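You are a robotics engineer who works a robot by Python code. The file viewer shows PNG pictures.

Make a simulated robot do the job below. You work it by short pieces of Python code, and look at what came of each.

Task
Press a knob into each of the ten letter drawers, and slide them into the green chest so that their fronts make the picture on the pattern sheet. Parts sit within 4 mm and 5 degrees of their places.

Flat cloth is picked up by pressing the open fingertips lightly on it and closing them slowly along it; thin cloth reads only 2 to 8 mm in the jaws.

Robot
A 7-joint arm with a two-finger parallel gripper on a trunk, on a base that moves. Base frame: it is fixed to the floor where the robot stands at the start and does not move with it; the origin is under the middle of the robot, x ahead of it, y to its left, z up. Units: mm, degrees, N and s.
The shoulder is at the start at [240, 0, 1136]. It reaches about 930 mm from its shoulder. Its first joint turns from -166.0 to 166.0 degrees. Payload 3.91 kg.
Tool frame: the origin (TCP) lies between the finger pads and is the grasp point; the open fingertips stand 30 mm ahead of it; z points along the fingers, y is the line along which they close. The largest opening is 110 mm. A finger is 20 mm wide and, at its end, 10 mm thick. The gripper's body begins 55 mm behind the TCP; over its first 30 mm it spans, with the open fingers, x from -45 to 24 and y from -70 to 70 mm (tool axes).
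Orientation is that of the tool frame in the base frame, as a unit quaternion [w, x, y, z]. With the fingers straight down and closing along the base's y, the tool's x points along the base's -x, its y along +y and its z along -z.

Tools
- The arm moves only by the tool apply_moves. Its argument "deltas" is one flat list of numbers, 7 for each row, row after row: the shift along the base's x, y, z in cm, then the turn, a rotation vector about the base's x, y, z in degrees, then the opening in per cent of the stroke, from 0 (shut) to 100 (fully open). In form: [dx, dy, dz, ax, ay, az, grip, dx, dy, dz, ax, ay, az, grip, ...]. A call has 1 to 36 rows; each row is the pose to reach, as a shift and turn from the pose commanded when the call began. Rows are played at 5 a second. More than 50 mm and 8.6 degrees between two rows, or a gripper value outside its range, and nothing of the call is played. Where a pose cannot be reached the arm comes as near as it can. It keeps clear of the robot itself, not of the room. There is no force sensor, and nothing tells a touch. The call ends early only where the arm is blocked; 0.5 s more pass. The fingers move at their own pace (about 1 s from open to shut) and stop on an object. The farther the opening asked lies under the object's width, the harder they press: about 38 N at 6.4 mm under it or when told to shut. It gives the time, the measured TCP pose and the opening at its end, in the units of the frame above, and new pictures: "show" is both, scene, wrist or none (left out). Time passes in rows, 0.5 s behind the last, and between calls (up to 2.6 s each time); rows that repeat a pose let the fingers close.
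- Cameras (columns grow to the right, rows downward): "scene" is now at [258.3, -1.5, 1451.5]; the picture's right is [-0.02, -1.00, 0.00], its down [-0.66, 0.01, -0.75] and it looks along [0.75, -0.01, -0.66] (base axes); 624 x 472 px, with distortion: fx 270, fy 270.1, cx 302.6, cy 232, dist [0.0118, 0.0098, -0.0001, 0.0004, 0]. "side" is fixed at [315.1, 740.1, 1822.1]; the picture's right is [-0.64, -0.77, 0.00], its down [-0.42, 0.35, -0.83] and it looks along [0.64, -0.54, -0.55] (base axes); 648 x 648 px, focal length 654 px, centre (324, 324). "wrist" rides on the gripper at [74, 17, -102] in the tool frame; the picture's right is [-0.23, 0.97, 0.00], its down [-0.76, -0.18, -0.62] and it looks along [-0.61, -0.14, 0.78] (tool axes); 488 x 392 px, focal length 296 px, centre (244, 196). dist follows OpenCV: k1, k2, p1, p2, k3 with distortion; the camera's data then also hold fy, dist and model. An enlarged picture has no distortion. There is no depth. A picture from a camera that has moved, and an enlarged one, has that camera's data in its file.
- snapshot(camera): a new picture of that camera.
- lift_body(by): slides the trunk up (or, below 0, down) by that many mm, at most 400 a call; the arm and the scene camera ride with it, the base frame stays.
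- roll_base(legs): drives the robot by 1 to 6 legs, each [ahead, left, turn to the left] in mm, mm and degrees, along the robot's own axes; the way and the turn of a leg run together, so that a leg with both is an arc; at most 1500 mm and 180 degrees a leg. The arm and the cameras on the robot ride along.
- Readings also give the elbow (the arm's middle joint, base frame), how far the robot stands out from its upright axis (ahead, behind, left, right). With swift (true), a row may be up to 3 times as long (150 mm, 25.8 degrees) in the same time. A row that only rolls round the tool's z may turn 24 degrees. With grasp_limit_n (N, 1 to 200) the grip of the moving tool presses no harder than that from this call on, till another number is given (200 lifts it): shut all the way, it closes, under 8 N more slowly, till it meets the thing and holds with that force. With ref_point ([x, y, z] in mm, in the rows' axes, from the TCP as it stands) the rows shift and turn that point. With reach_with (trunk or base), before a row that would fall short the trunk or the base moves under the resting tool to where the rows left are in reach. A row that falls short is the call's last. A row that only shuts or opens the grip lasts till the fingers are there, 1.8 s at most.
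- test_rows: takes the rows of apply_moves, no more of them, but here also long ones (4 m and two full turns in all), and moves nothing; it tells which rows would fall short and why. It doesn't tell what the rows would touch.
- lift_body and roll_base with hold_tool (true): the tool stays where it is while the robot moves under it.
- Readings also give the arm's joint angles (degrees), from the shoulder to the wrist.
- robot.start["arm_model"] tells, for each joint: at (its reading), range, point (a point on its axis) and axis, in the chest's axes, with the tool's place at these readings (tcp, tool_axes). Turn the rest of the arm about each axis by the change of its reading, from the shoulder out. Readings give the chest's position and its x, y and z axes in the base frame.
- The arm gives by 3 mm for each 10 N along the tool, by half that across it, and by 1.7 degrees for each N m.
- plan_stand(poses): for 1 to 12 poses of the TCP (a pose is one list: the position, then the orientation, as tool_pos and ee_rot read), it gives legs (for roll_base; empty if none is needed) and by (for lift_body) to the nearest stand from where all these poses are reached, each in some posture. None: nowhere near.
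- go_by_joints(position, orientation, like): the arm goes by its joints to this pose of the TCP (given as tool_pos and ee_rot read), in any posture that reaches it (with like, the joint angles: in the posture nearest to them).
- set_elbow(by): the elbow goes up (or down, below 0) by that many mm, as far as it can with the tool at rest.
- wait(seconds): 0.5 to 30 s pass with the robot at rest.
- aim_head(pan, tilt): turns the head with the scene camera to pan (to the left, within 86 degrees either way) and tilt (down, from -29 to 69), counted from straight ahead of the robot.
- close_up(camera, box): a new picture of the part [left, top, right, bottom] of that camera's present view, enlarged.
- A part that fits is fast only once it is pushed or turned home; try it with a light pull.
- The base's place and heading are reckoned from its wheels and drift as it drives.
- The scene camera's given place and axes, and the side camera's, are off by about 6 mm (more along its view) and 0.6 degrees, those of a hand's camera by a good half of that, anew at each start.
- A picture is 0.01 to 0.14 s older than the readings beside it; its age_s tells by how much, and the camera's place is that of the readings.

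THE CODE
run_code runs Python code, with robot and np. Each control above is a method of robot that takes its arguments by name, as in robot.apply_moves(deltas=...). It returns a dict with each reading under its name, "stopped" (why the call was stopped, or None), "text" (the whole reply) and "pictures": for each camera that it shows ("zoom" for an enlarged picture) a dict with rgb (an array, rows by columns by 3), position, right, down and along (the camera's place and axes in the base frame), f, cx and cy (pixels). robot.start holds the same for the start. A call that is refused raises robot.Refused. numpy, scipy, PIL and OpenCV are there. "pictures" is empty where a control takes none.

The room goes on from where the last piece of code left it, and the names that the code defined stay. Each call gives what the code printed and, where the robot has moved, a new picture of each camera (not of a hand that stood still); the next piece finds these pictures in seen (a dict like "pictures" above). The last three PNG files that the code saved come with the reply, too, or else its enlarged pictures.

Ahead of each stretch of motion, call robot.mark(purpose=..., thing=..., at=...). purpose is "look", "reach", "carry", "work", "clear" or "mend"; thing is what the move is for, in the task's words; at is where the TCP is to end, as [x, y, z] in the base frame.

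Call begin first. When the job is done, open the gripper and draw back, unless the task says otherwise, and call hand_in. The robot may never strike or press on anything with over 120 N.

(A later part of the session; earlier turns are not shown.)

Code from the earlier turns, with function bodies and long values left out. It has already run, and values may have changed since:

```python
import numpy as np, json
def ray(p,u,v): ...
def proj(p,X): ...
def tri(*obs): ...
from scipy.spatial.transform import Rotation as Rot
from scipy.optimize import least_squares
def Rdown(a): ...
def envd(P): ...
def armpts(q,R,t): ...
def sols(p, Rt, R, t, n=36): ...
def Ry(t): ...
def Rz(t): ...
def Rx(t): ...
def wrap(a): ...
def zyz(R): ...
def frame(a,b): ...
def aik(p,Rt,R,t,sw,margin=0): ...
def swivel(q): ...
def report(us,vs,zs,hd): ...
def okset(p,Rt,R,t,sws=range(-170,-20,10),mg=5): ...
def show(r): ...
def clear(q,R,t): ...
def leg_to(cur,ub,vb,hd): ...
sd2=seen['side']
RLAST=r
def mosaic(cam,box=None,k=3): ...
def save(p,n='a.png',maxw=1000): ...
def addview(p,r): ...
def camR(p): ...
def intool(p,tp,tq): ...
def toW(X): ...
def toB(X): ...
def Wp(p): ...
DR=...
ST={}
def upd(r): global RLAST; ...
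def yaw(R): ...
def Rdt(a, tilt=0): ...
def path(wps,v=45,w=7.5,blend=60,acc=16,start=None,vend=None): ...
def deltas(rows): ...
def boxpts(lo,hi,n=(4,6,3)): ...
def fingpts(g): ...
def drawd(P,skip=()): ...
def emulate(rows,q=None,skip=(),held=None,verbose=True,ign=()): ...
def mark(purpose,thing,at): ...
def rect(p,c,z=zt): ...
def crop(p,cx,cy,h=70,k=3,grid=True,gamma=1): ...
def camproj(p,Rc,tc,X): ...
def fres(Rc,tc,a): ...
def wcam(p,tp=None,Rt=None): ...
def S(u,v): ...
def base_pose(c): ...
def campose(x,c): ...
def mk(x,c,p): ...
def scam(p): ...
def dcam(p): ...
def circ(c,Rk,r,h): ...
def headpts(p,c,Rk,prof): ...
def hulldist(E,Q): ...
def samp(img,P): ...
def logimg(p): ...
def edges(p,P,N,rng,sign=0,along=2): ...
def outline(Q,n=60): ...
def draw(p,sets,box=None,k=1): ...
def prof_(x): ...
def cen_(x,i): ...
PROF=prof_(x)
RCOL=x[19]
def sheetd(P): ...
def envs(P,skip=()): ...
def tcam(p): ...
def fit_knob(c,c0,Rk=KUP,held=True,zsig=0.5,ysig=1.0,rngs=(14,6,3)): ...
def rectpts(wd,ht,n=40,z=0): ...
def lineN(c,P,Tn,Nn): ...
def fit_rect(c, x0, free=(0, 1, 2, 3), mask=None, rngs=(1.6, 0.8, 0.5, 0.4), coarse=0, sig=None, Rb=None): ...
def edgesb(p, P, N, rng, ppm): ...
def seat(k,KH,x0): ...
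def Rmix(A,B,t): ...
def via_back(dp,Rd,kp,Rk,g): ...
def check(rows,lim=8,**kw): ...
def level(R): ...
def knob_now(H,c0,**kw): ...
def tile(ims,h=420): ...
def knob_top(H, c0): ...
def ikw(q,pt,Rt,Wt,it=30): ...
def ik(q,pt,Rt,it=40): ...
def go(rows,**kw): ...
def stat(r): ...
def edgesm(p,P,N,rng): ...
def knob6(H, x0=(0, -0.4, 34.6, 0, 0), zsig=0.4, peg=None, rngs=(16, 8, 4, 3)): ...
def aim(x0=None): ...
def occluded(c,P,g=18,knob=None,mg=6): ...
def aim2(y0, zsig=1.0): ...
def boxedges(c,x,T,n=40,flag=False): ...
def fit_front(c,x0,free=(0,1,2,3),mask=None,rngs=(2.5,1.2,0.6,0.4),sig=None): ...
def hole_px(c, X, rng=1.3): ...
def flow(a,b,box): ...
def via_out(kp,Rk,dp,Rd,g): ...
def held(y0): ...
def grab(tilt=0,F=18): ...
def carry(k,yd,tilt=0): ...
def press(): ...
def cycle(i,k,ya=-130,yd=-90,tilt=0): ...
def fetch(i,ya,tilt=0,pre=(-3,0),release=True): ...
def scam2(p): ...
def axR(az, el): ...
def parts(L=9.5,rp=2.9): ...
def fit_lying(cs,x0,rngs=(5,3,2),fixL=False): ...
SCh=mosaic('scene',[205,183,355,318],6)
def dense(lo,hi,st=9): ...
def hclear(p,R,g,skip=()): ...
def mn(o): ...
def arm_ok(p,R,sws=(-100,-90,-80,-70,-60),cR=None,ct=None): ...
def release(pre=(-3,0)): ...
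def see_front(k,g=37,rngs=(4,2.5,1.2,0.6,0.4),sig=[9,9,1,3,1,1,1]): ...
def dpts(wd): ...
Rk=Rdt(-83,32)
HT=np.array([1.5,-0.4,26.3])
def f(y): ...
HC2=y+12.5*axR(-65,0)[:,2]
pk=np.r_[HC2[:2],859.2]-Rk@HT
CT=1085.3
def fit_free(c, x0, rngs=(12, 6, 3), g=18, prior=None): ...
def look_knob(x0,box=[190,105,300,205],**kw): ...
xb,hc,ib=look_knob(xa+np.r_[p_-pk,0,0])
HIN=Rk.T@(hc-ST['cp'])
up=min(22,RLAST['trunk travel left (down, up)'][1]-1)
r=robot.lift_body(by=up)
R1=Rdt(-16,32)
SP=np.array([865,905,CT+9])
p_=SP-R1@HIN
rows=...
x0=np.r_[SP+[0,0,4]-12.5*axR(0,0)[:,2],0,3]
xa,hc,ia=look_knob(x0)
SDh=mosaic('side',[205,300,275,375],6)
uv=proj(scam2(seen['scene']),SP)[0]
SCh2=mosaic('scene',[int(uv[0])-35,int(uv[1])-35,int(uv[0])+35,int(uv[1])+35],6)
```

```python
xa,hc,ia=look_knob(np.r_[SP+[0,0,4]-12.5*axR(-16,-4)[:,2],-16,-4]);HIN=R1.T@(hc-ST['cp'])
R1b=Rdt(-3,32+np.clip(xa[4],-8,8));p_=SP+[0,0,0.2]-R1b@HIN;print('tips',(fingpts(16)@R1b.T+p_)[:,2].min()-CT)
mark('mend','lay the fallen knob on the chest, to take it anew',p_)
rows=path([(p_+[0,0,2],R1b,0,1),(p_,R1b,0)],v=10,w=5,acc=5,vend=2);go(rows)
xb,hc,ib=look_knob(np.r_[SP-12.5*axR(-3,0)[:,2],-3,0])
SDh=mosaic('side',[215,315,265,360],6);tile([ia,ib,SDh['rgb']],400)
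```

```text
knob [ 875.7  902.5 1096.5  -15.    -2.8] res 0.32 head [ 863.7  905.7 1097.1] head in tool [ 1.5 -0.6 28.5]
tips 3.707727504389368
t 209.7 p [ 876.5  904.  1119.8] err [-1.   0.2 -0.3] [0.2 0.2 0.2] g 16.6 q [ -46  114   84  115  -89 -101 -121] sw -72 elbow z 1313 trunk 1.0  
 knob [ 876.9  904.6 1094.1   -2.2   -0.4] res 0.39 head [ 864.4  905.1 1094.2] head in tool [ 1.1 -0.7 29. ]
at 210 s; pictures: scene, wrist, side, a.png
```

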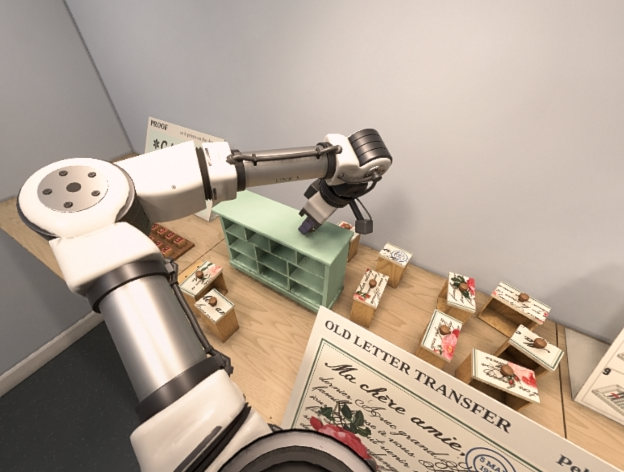

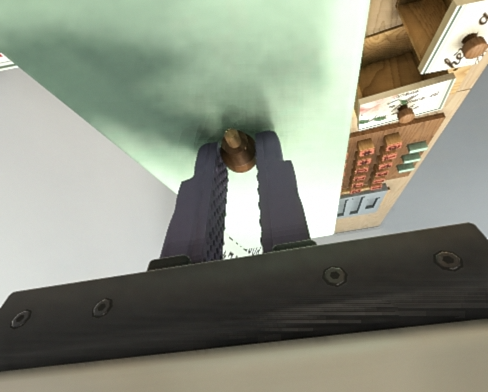

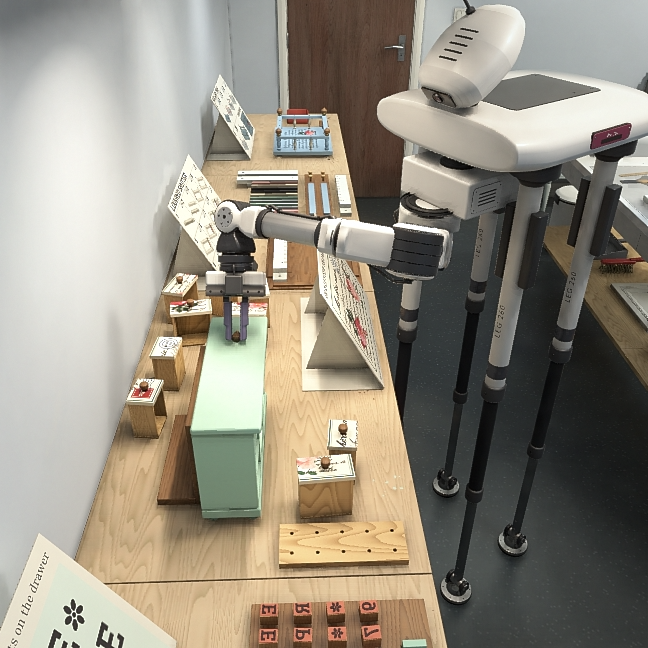

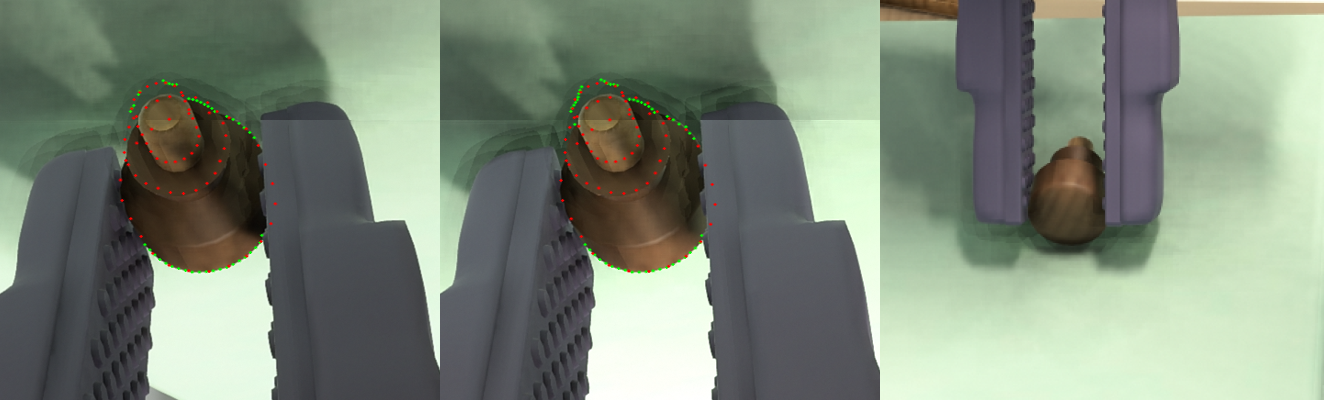

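```python
p_=ST['cp']-[0,0,1.3];R_=ST['cRot']
mark('mend','lay the fallen knob on the chest, to take it anew',p_)
go([(p_,R_,0),(p_,R_,29)])
x1,hc,ia=look_knob(np.r_[SP-12.5*axR(-3,0)[:,2],-3,0],rngs=(8,4,2.5),prior=[3,3,1,10,1])
SDh=mosaic('side',[215,315,265,360],6);tile([ia,SDh['rgb']],400)
```

```text
t 210.4 p [ 876.4  903.3 1117.5] err [-1.1 -0.5 -1.3] [0.2 0.2 0.2] g 32.0 q [ -46  114   84  115  -89 -101 -121] sw -72 elbow z 1315 trunk 1.0  
 knob [ 878.   904.1 1095.    -3.8    2.5] res 0.19 head [ 865.6  904.9 1094.4] head in tool [ 1.4 -0.5 27.1]
at 210 s; pictures: scene, wrist, side, a.png
```

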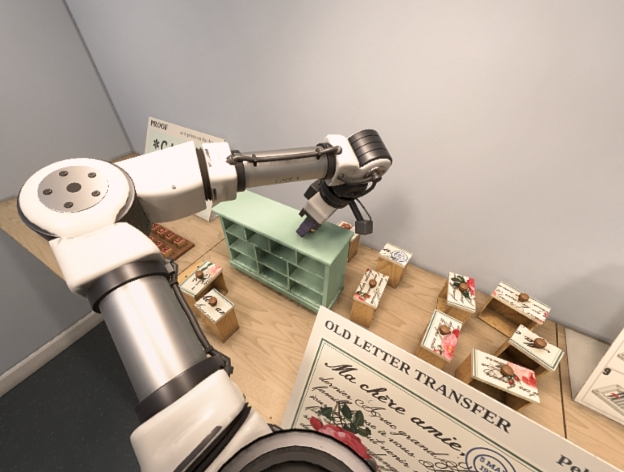

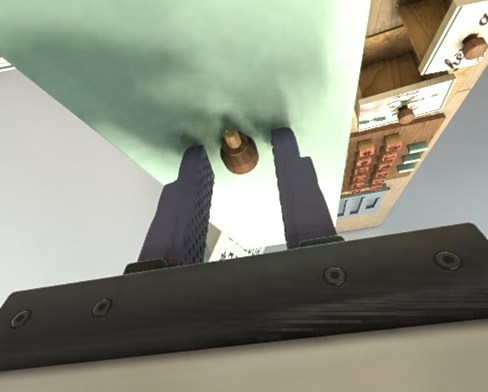

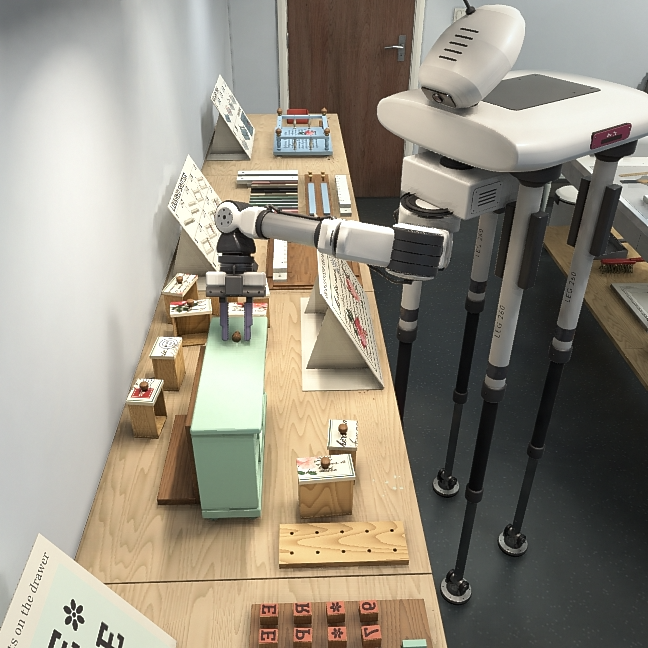

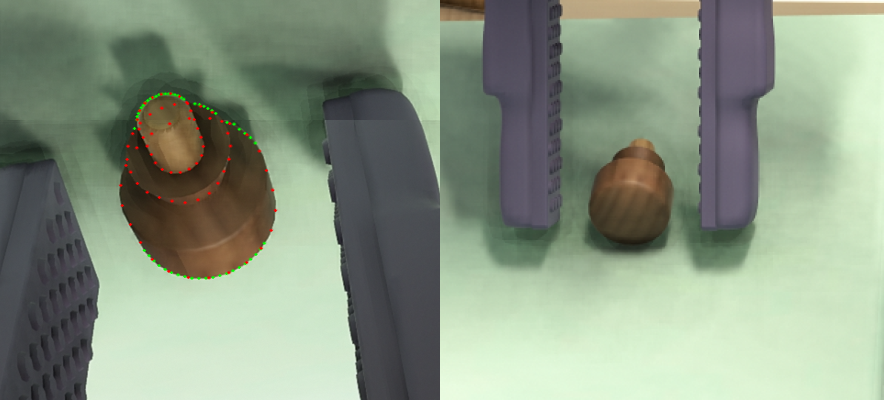

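```python
HC3=hc.copy();R2=Rdt(-3.5,-42);HT2=np.array([-1.4,-0.4,27.7])
ts=29.2+(-42-29.2)*(0.5-0.5*np.cos(np.linspace(0,np.pi,16)[1:]));rows=[]
for i,t in enumerate(ts):
    s_=(29.2-t)/71.2;R=Rdt(-3.5,t);ht=(1-s_)*np.array([1.4,-0.5,27.1])+s_*HT2
    rows.append((HC3-R@ht+[0,0,min(3,1.5*(i+1)) if i<13 else 1.5],R,27))
print([round((fingpts(27)@R.T+p)[:,2].min()-CT,1) for p,R,g in rows]);emulate(rows);check(rows,lim=0.5)
mark('mend','take the fallen knob from the side of its head',rows[-1][0]);go(rows)
x2,hc,ia=look_knob(x1,rngs=(14,6,3),prior=[3,3,1,10,1.5])
SDh=mosaic('side',[215,315,265,360],6);uv=proj(scam2(seen['scene']),SP)[0];SCh2=mosaic('scene',[int(uv[0])-25,int(uv[1])-25,int(uv[0])+25,int(uv[1])+25],6)
tile([ia,SDh['rgb'],SCh2['rgb']],400)
```

```text
[np.float64(4.0), np.float64(5.7), np.float64(6.1), np.float64(6.7), np.float64(7.6), np.float64(8.7), np.float64(9.0), np.float64(7.8), np.float64(6.9), np.float64(6.1), np.float64(5.5), np.float64(5.1), np.float64(4.8), np.float64(3.2), np.float64(3.1)]
15 rows, ik err 0.0 end q [ -51.4   96.6   82.2   81.8 -138.1 -100.2  -91.6] swivel -73 -92 
 min [ -52.3   96.6   79.6   81.8 -138.1 -100.4 -120.1] max [-46.7 113.6  83.8 114.7 -89.6 -95.9 -91.6] 
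 near: {('hand', 'chest'): (42, 14), ('fing', 'chest'): (2, 13)}
 plan 15 rows, end sw -92 {('fing', 'chest'): 2}
t 213.8 p [ 848.4  905.7 1117.5] err [0.3 0.1 0.1] [ 0.2 -0.   0.2] g 29.2 q [ -50   90   75   82 -131 -105  -96] sw -102 elbow z 1177 trunk 1.0  
 knob [ 878.5  904.  1095.1   -4.8    3.6] res 0.24 head [ 866.   905.1 1094.3] head in tool [-2.1 -0.5 29.2]
at 214 s; pictures: scene, wrist, side, a.png
```

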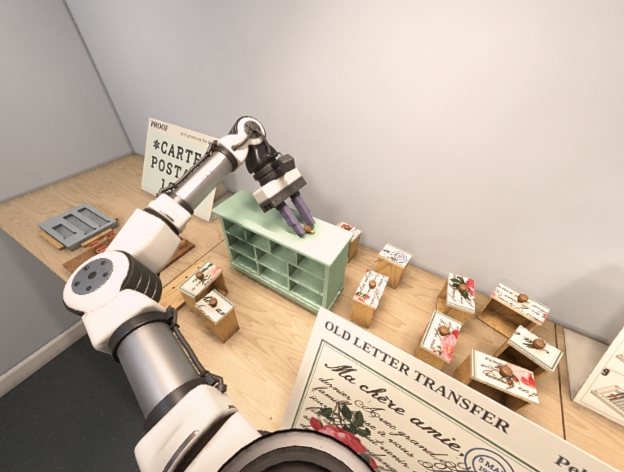

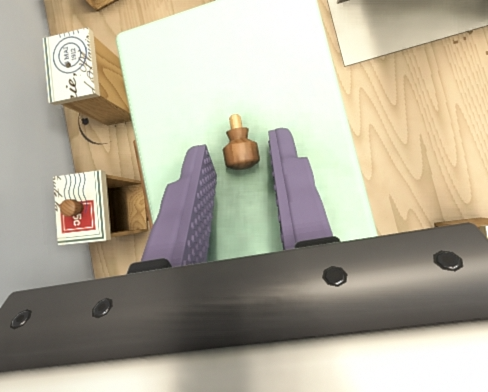

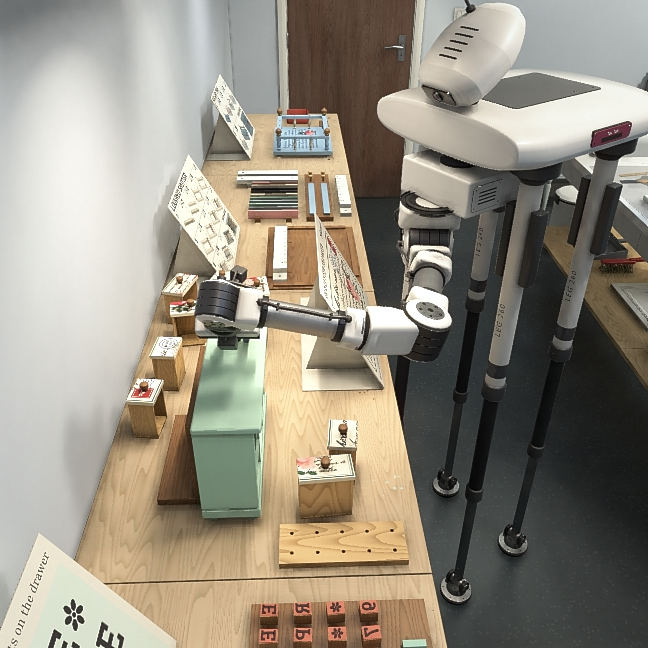

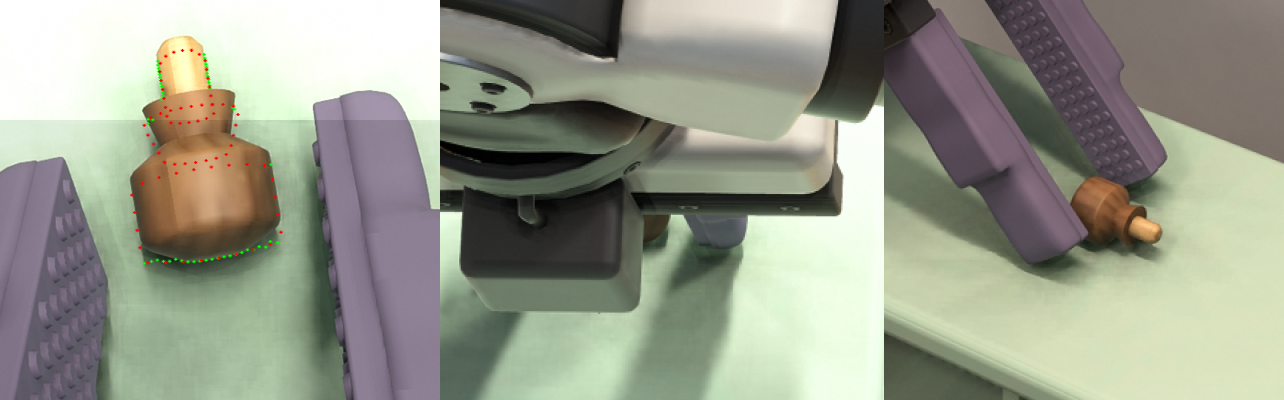

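```python
PROF0=PROF
def parts(L=8,rp=2.95): return [[(4.4,5.6),(8.88,8.15),(8.93,16.2),(8.4,17.0),(4,17.8)],[(RCOL,0),(RCOL,0.4),(4.2,5.4)],[(rp,0),(rp,-L+1),(rp-1,-L)]]
def look_knob(x0,box=[190,105,300,205],col=False,**kw):
    H=addview(mosaic('wrist',box,4),RLAST);L=logimg(H);c=wcam(H,ST['cp'],ST['cRot'])
    if col: c['L']=(L[...,0]-L[...,1])[...,None]*2
    x,e,sets=fit_free(c,x0,**kw);hc=x[:3]+12.5*axR(*x[3:5])[:,2]
    print(' knob',x,'res',round(e,2),'head',hc,'head in tool',ST['cRot'].T@(hc-ST['cp']));return x,hc,draw(H,sets)
x2,hc,ia=look_knob(x2+[1.5,0,-0.7,0,-3],col=True,rngs=(10,6,3),prior=[3,3,0.3,10,0.7])
assert abs(hc[0]-867.5)<1.5
p_=np.r_[hc[:2],1094.3]-R2@HT2;print(p_-ST['cp'])
mark('mend','take the fallen knob from the side of its head',p_)
go([(p_,R2,24),(p_,R2,0)],grasp_limit_n=14)
x3,hc,ib=look_knob(x2,col=True,rngs=(10,6,3),prior=[3,3,1,10,2])
SCh2=mosaic('scene',[int(uv[0])-25,int(uv[1])-25,int(uv[0])+25,int(uv[1])+25],6)
tile([ia,ib,SCh2['rgb']],400)
```

```text
knob [ 880.4  903.9 1094.5   -3.7    1.4] res 0.45 head [ 867.9  904.7 1094.2] head in tool [-0.8 -0.3 30.6]
[ 2.4 -0.2 -1.6]
t 215.7 p [ 849.6  905.5 1115.8] err [-0.9  0.1 -0. ] [ 0.1 -0.1  0. ] g 16.8 q [ -50   90   75   83 -131 -104  -97] sw -102 elbow z 1175 trunk 1.0  
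 knob [ 881.1  904.2 1092.9   -3.6    3.7] res 0.28 head [ 868.7  904.9 1092.1] head in tool [-2.3 -0.7 29.8]
at 216 s; pictures: scene, wrist, side, a.png
```

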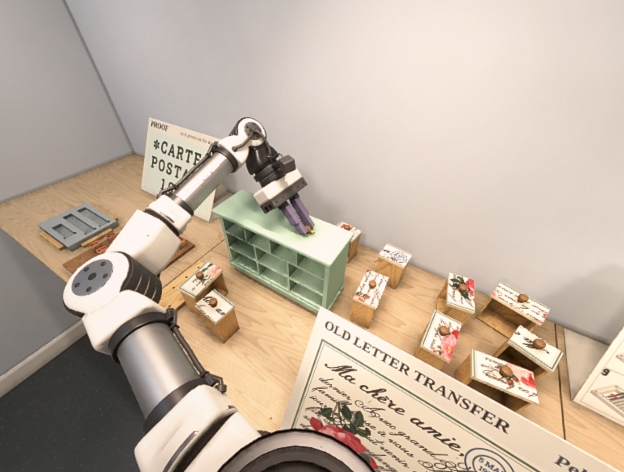

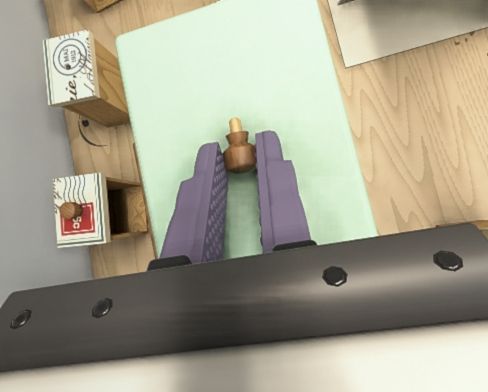

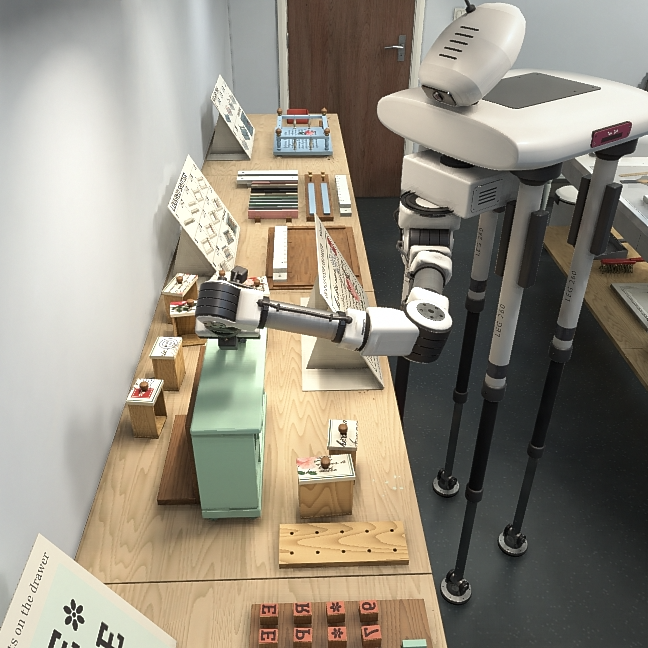

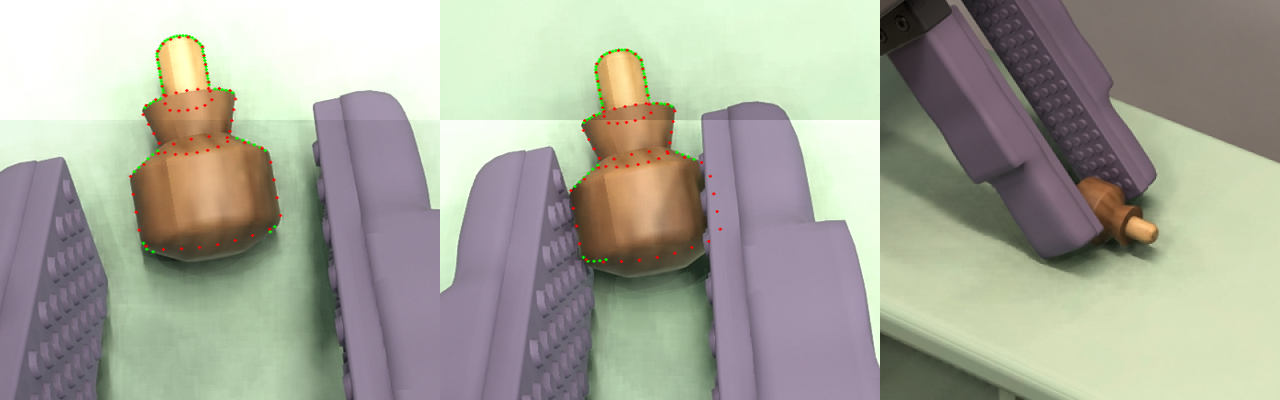

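```python
HIN=np.array([-1.8,-0.5,28.7]);R3=Rdt(-58,49);p3=DR['ie'][0]+[0,0,12.5]-R3@HIN;p0=ST['cp']
rows=path([(p0+[0,0,45],R2,0,25),([960,980,1175],Rmix(R2,R3,0.55),0,70),(p3+[0,0,120],R3,0)],v=34,w=6.5,acc=8,vend=8)
qs,w=emulate([(p,R,16) for p,R,g in rows]);check([(p,R,16) for p,R,g in rows],lim=2)
mark('mend',"fallen knob to the '5 MAI' drawer",rows[-1][0]);go(rows);assert ST['g']>14
x4,hc,ia=look_knob(np.r_[rows[-1][0]+R3@HIN-[0,0,12.5],122,-88],rngs=(10,6,3),prior=[1.5,1.5,1.5,1,3])
for sw in (-95,-85,-75,-65):
    q=[q for q in aik(p3,R3,ST['cR'],ST['ct'],sw) if q[1]>0 and q[5]<0][0];w=emulate([(p3,R3,16)],q,verbose=False)[1];print(sw,q,{k:v[0] for k,v in w.items() if v[0]<45})
tile([ia],400)
```

```text
21 rows, ik err 0.0 end q [-21.4 104.4  88.6 114.7 -54.7 -88.1 -94.6] swivel -102 -79 
 min [ -50.1   89.8   67.5   80.9 -132.3 -107.1  -98.7] max [-21.4 104.4  88.6 114.7 -54.7 -88.1 -91.2] 
 near: {('fing', 'chest'): (5, 0)}
 plan 21 rows, end sw -79 {('fing', 'chest'): 5}
t 220.4 p [1058.1 1067.7 1102.7] err [ 0.1  1.5 -0.7] [ 0.1 -0.2  0.4] g 16.8 q [-21 107  90 114 -57 -86 -96] sw -75 elbow z 1273 trunk 1.0  
 knob [1047.4 1083.5 1074.2  122.   -90. ] res 0.57 head [1047.4 1083.5 1086.7] head in tool [-0.7 -0.2 26.3]
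-95 [-20.8  82.3  92.8 115.  -32.9 -92.6 -91.4] {('arm', 'sheet'): 32, ('arm', 'chest'): -1, ('hand', 'drawers'): 38, ('fing', 'drawers'): 0}
-85 [-20.   90.7  98.1 115.  -38.3 -87.7 -98.2] {('arm', 'sheet'): 41, ('arm', 'chest'): 17, ('hand', 'drawers'): 38, ('fing', 'drawers'): 0}
-75 [ -18.4   99.   103.7  115.   -43.1  -82.2 -104.6] {('arm', 'chest'): 40, ('hand', 'drawers'): 38, ('fing', 'drawers'): 0}
-65 [ -15.9  107.1  109.6  115.   -47.3  -76.2 -110.7] {('hand', 'drawers'): 38, ('fing', 'drawers'): 0}
at 220 s; pictures: scene, wrist, side, a.png
```

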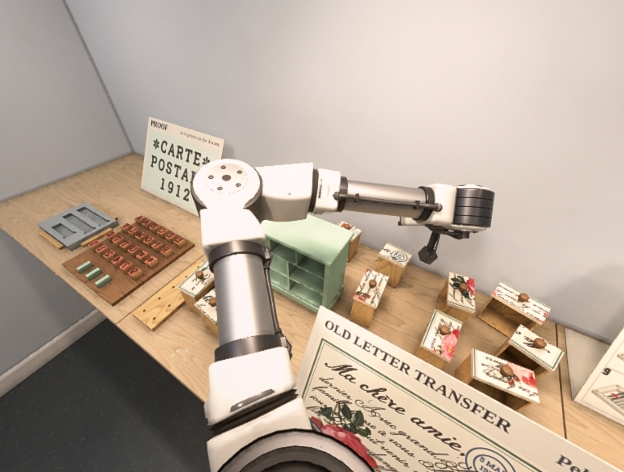

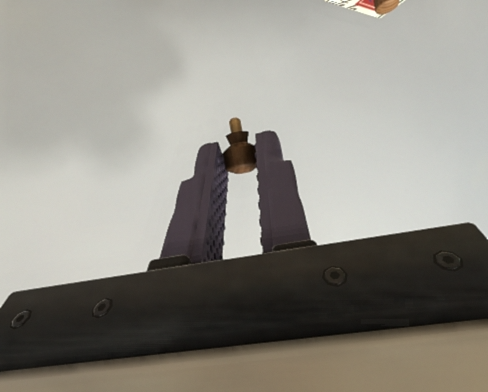

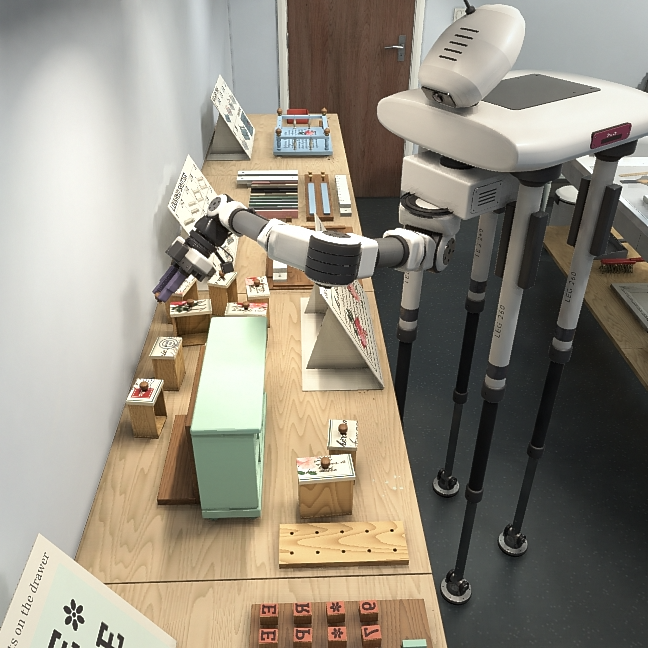

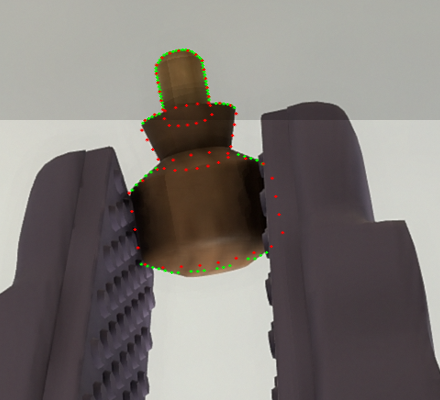

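```python
HIN=np.array([-1.4,-0.4,27.8]);p3=DR['ie'][0]+[0,0,12.5]-R3@HIN
rows=path([(p3+[0,0,15],R3,0)],v=30,acc=10,vend=6);check([(p,R,16) for p,R,g in rows],ign=[('fing','drawers')])
mark('mend',"fallen knob to the '5 MAI' drawer",p3);go(rows)
def three(k):
    H=addview(mosaic('wrist',[130,50,350,200],4),RLAST);X=DR[k][0]+[0,0,8]
    a=proj(dcam(sd2),X)[0].astype(int);b=proj(scam2(robot.snapshot(camera='scene')['pictures']['scene']),X)[0].astype(int)
    return H,mosaic('side',[a[0]-25,a[1]-25,a[0]+25,a[1]+25],6),mosaic('scene',[b[0]-25,b[1]-25,b[0]+25,b[1]+25],6)
H,SDh,SCh2=three('ie');save(H,'a.png');save(np.hstack([crop(SDh,150,150,100,3),crop(SCh2,150,150,100,3)]),'b.png',1200)
```

```text
plan 8 rows, end sw -72 {}
t 222.2 p [1058.4 1068.4  998.1] err [ 0.8  1.4 -0. ] [ 0.1 -0.2  0.4] g 16.8 q [ -19  100  102  115  -45  -83 -104] sw -75 elbow z 1221 trunk 1.0
at 222 s; pictures: scene, wrist, side, a.png, b.png
```

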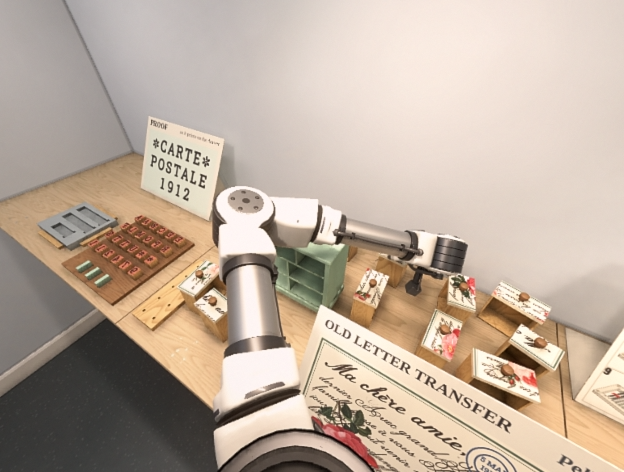

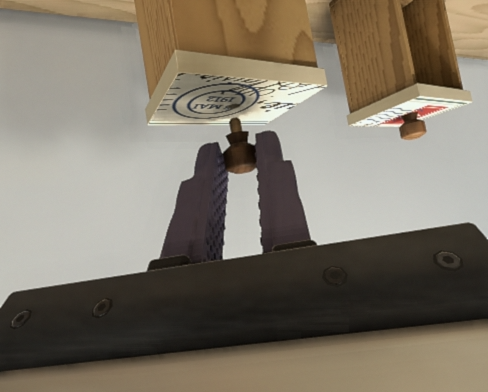

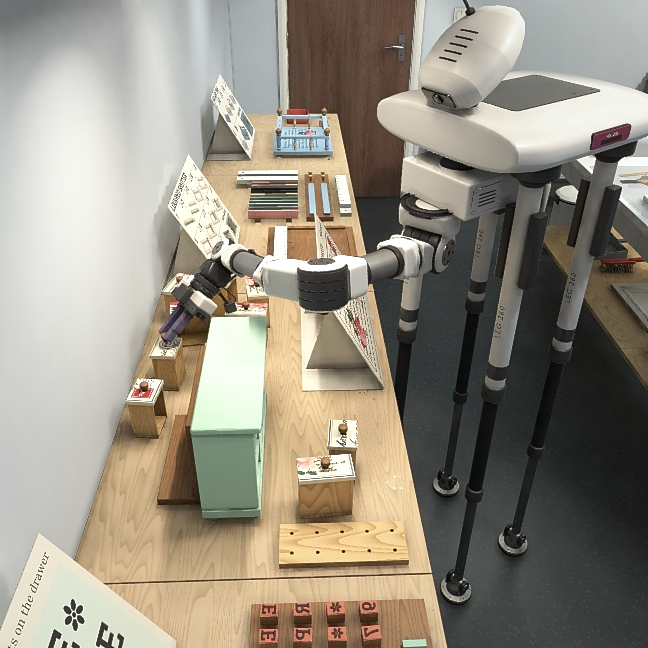

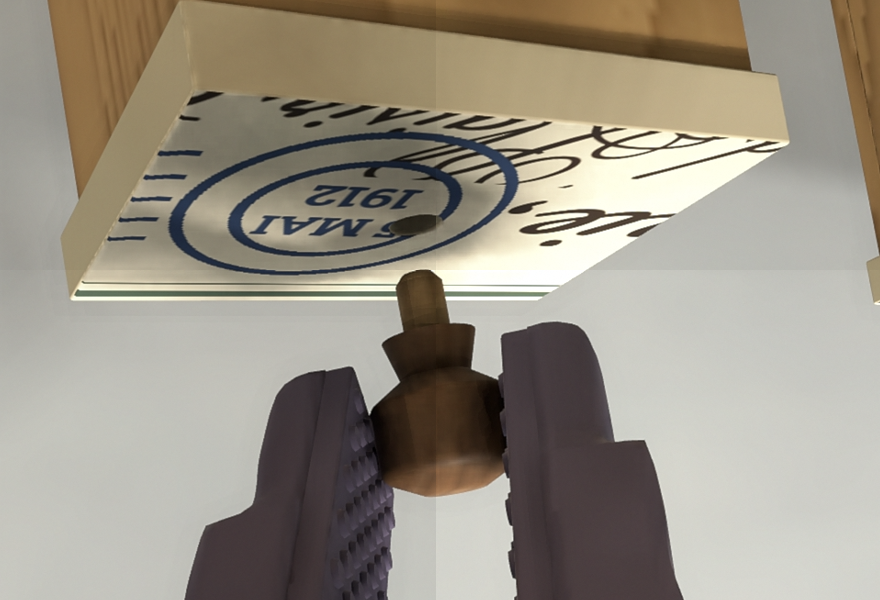

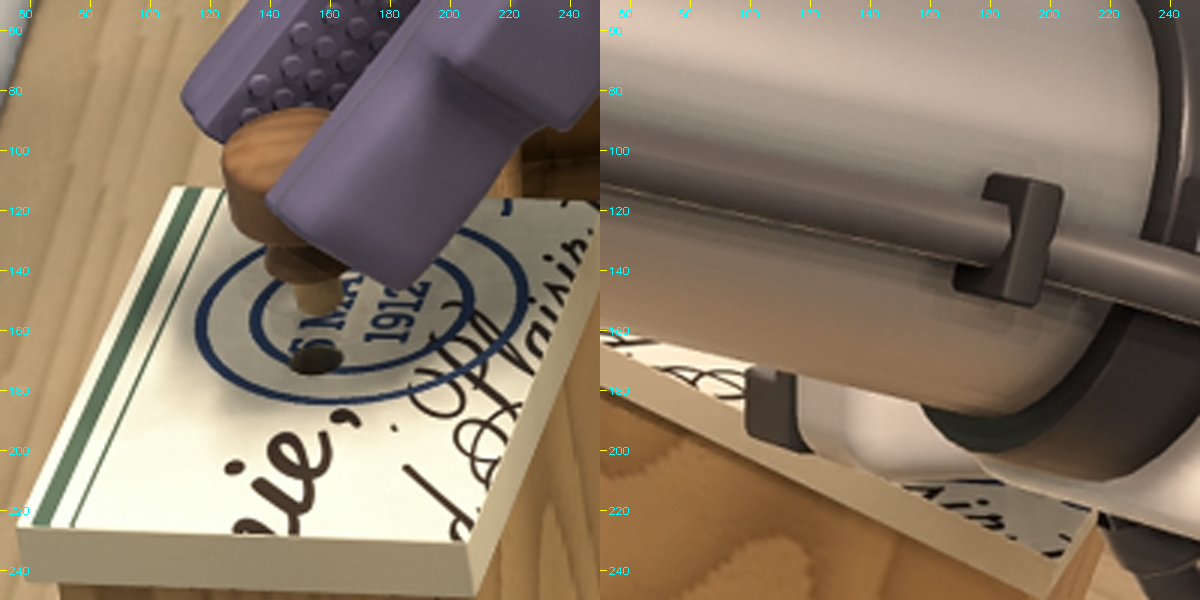

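```python
np.set_printoptions(precision=2,suppress=True,linewidth=160)
logimg(H);cw=wcam(H,ST['cp'],ST['cRot']);cd=dcam(SDh)
xf,e,sets,cnt=fit_front(cw,[*DR['ie'][0],84.2,75,57,8.3],mask=lambda a:occluded(H,a,knob=np.array([8,0,36])),sig=[9,9,2,3,1,1,1]);print(xf,e,cnt,proj(cw,xf[:3]))
Xh,g_=tri((cw,416,225),(cd,155.3,169.7));print('hole',Xh,g_)
o,d=ray(cw,416,225);Xh=o+d*((xf[:3]-o)@d);o,d=ray(cd,155.3,169.7);cd['position']=cd['position']+(Xh-(o+d*((Xh-o)@d)))
for n,a,b in (('tip',(418,274),(156.3,151.5)),('shoulder',(428,331),(152.5,135.5)),('dome',(440,493),(144,97))):
    X,g_=tri((cw,*a),(cd,*b));print(n,X-Xh,np.array(g_))
def tiltR(a,b): return Rot.from_rotvec(np.radians([a,b,0])).as_matrix()
PR=[[(4.4,5.6),(8.9,8.15),(8.95,16.2),(6.5,18),(0.5,19)],[(RCOL,0),(RCOL,0.4),(4.2,5.4)],[(2.95,0),(2.95,-7),(2,-8)]]
x=np.r_[Xh+[0,0,14.5],0,0]
for rng in (8,4,2.5):
    EE=[]
    for c,k in((cw,1),(cd,0.4)):
        Qs=[headpts(c,x[:3],tiltR(*x[3:]),p) for p in PR]
        for j,Q in enumerate(Qs):
            P,N=outline(Q,60);ok=np.all([hulldist(P,Q2)>3*k for i,Q2 in enumerate(Qs) if i!=j],0)
            ok&=(np.abs(N[:,0])<0.8 if j==0 else np.ones(len(P),bool)) if c is cw else ((N[:,0]<-0.3)|((j==2)&(N[:,1]>-0.2)))
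            if ok.any():
                E,gg=edges(c,P[ok],N[ok],rng*k+1,along=1);EE.append((c,j,E[gg>0.05]))
    s_=least_squares(lambda x:np.concatenate([hulldist(E,headpts(c,x[:3],tiltR(*x[3:]),PR[j]))*(1 if c is cw else 2) for c,j,E in EE]),x,loss='cauchy',f_scale=max(0.7,rng/4));x=s_.x
print('shoulder-hole',x[:3]-Xh,'lean',x[3:],'tip-hole',x[:3]-8*tiltR(*x[3:])[:,2]-Xh);XK=x.copy()
tile([draw(c,[(E,(0,255,0)) for c2,j,E in EE if c2 is c]+[(outline(headpts(c,x[:3],tiltR(*x[3:]),p),24)[0],(255,0,0)) for p in PR],b,k) for c,b,k in((cw,[320,190,560,520],1.5),(cd,[110,70,200,190],4))],480)
```

```text
[1045.35 1085.67  953.67   83.6    75.     57.      8.3 ] 0.0424412081264155 [32 36 37 31] [[415.85 224.29]]
hole [1045.45 1085.42  953.85] [0.017304670679111678, 0.0173046706788178]
tip [ 1.61 -1.13  7.02] [0.26 0.26]
shoulder [ 1.51 -0.68 14.34] [0.41 0.41]
dome [ 2.17  0.84 33.23] [1.08 1.08]
shoulder-hole [ 1.59 -1.22 15.07] lean [-1.03 -0.4 ] tip-hole [ 1.65 -1.36  7.07]
at 222 s; pictures: a.png
```

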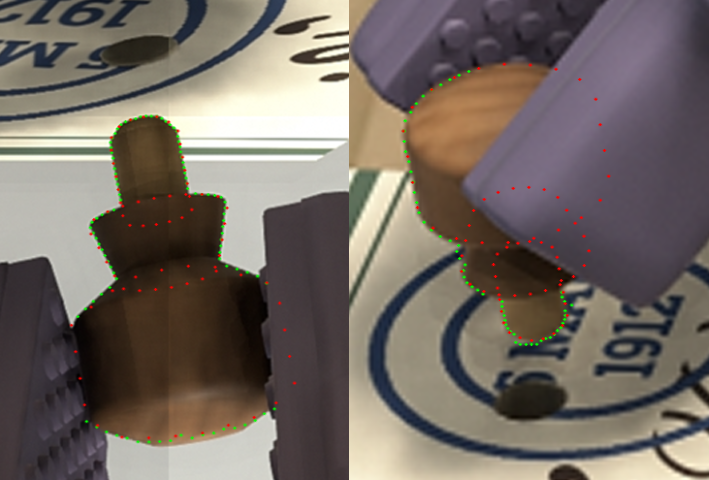

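```python
def peg_vs_hole(x0,xf0):
    H,SDh,_=three('ie');logimg(H);cw=wcam(H,ST['cp'],ST['cRot']);cd=dcam(SDh)
    xf,e,sets,cnt=fit_front(cw,xf0,mask=lambda a:occluded(H,a,knob=np.array([8,0,36]),mg=25),sig=[9,9,2,3,1,1,1],rngs=(2,1,0.6,0.4));Xh=xf[:3]
    o,d=ray(cd,155.3,169.7);cd['position']=cd['position']+(Xh-(o+d*((Xh-o)@d)));x=np.array(x0,float);x[:3]+=Xh
    for rng in (8,4,2.5):
        EE=[]
        for c,k in((cw,1),(cd,0.4)):
            Qs=[headpts(c,x[:3],tiltR(*x[3:]),p) for p in PR]
            for j,Q in enumerate(Qs):
                if j==2 and x0[2]<8: continue
                P,N=outline(Q,60);ok=np.all([hulldist(P,Q2)>3*k for i,Q2 in enumerate(Qs) if i!=j],0)
                ok&=(np.abs(N[:,0])<0.8 if j==0 else np.ones(len(P),bool)) if c is cw else (N[:,0]<-0.3)
                if ok.any():
                    E,gg=edges(c,P[ok],N[ok],rng*k+1,along=1);EE.append((c,j,E[gg>0.05]))
        x=least_squares(lambda x:np.r_[np.concatenate([hulldist(E,headpts(c,x[:3],tiltR(*x[3:]),PR[j]))*(1 if c is cw else 2) for c,j,E in EE]),(x[3:]-x0[3:])/1.5],x,loss='cauchy',f_scale=max(0.7,rng/4)).x
    print(' front',xf[:4],round(e,3),'shoulder-hole',x[:3]-Xh,'lean',x[3:],'tip-hole',x[:3]-8*tiltR(*x[3:])[:,2]-Xh)
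    tile([draw(c,[(outline(headpts(c,x[:3],tiltR(*x[3:]),p),24)[0],(255,0,0)) for p in PR],b,k) for c,b,k in((cw,[300,230,580,520],1.5),(cd,[110,80,210,200],4))],480)
    return np.r_[x[:3]-Xh,x[3:]],xf
print('finger corner above shoulder',(fingpts(16)@R3.T+ST['cp'])[:,2].min()-XK[2])
p_=ST['cp']+[-1.6,1.25,-5.3]
mark('mend',"fallen knob into the '5 MAI' drawer",p_);go([(ST['cp']+[-1.2,1,-2.5],R3,0),(p_,R3,0)])
rel,xf=peg_vs_hole(np.array([0,0,9.8,-1,-0.4]),xf)
```

```text
finger corner above shoulder 2.064578182043306
t 222.9 p [1055.51 1070.08  992.4 ] err [-0.45  1.81 -0.41] [ 0.09 -0.2   0.36] g 16.8 q [ -19  100  102  115  -44  -82 -104] sw -75 elbow z 1217 trunk 1.0  
 front [1045.52 1085.93  953.23   83.68] 0.028 shoulder-hole [-0.3   0.04 10.21] lean [-0.12 -0.18] tip-hole [-0.28  0.02  2.21]
at 223 s; pictures: scene, wrist, side, a.png
```

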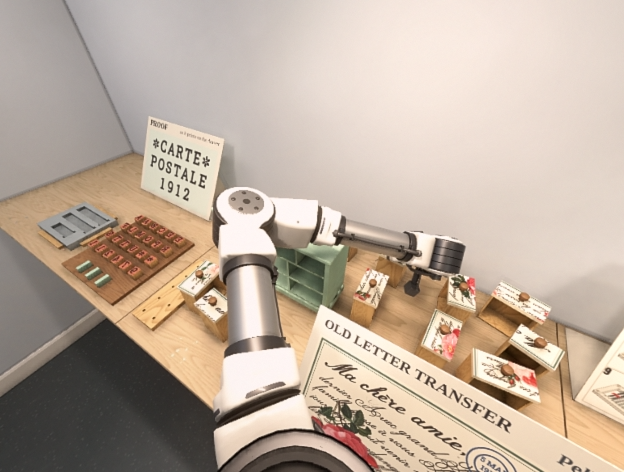

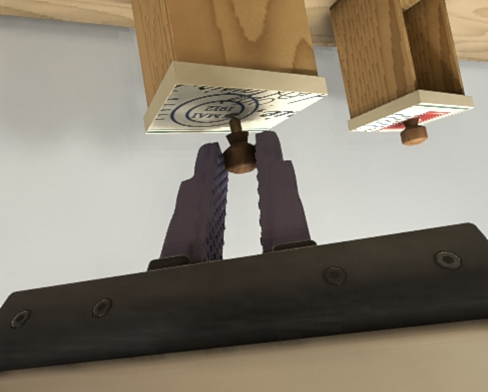

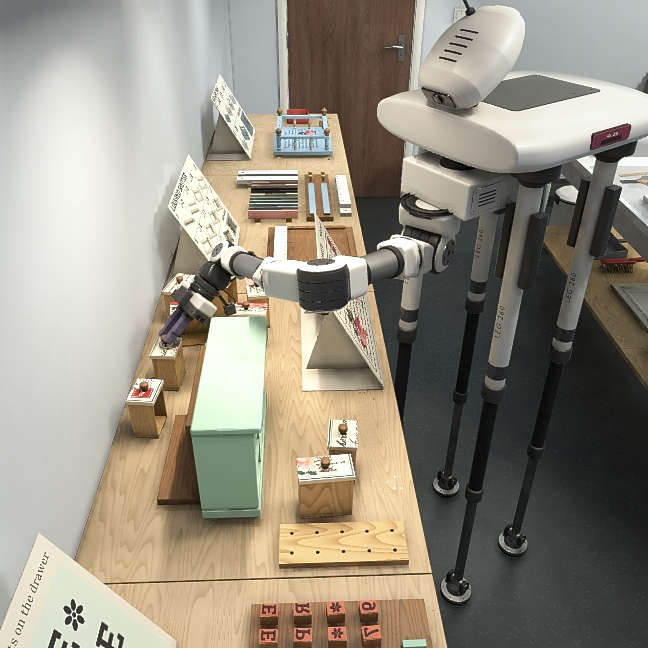

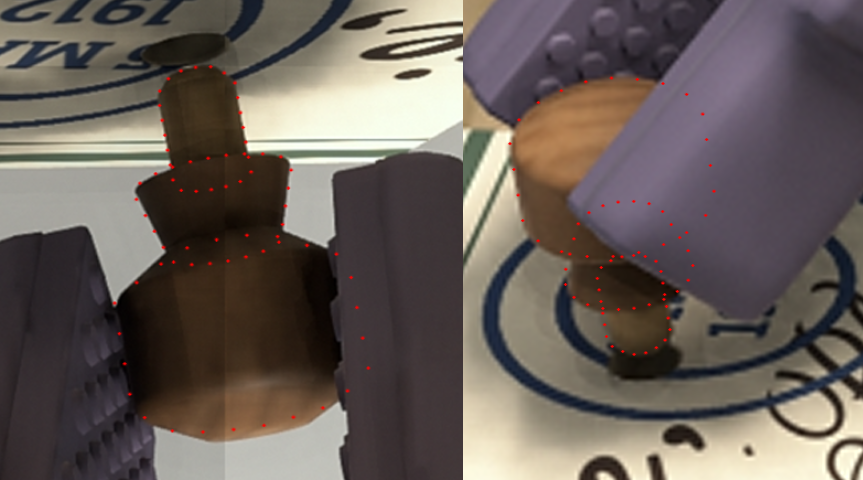

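```python
p_=ST['cp']+[0.3,0,0]
mark('mend',"fallen knob into the '5 MAI' drawer",p_-[0,0,8.7]);go([(p_-[0,0,z],R3,0) for z in (1.5,3.5,6,8.7)])
rel,xf=peg_vs_hole(np.array([0,0,1.5,0,0]),xf)
```

```text
t 224.0 p [1055.89 1069.73  982.9 ] err [-0.38  1.46 -1.21] [-0.01 -0.18  0.4 ] g 16.8 q [ -19   99  103  115  -43  -82 -104] sw -75 elbow z 1214 trunk 1.0  
 front [1046.05 1085.56  952.88   83.59] 0.02 shoulder-hole [-0.35 -0.09  1.99] lean [-0.23  0.07] tip-hole [-0.36 -0.12 -6.01]
at 224 s; pictures: scene, wrist, side, a.png
```

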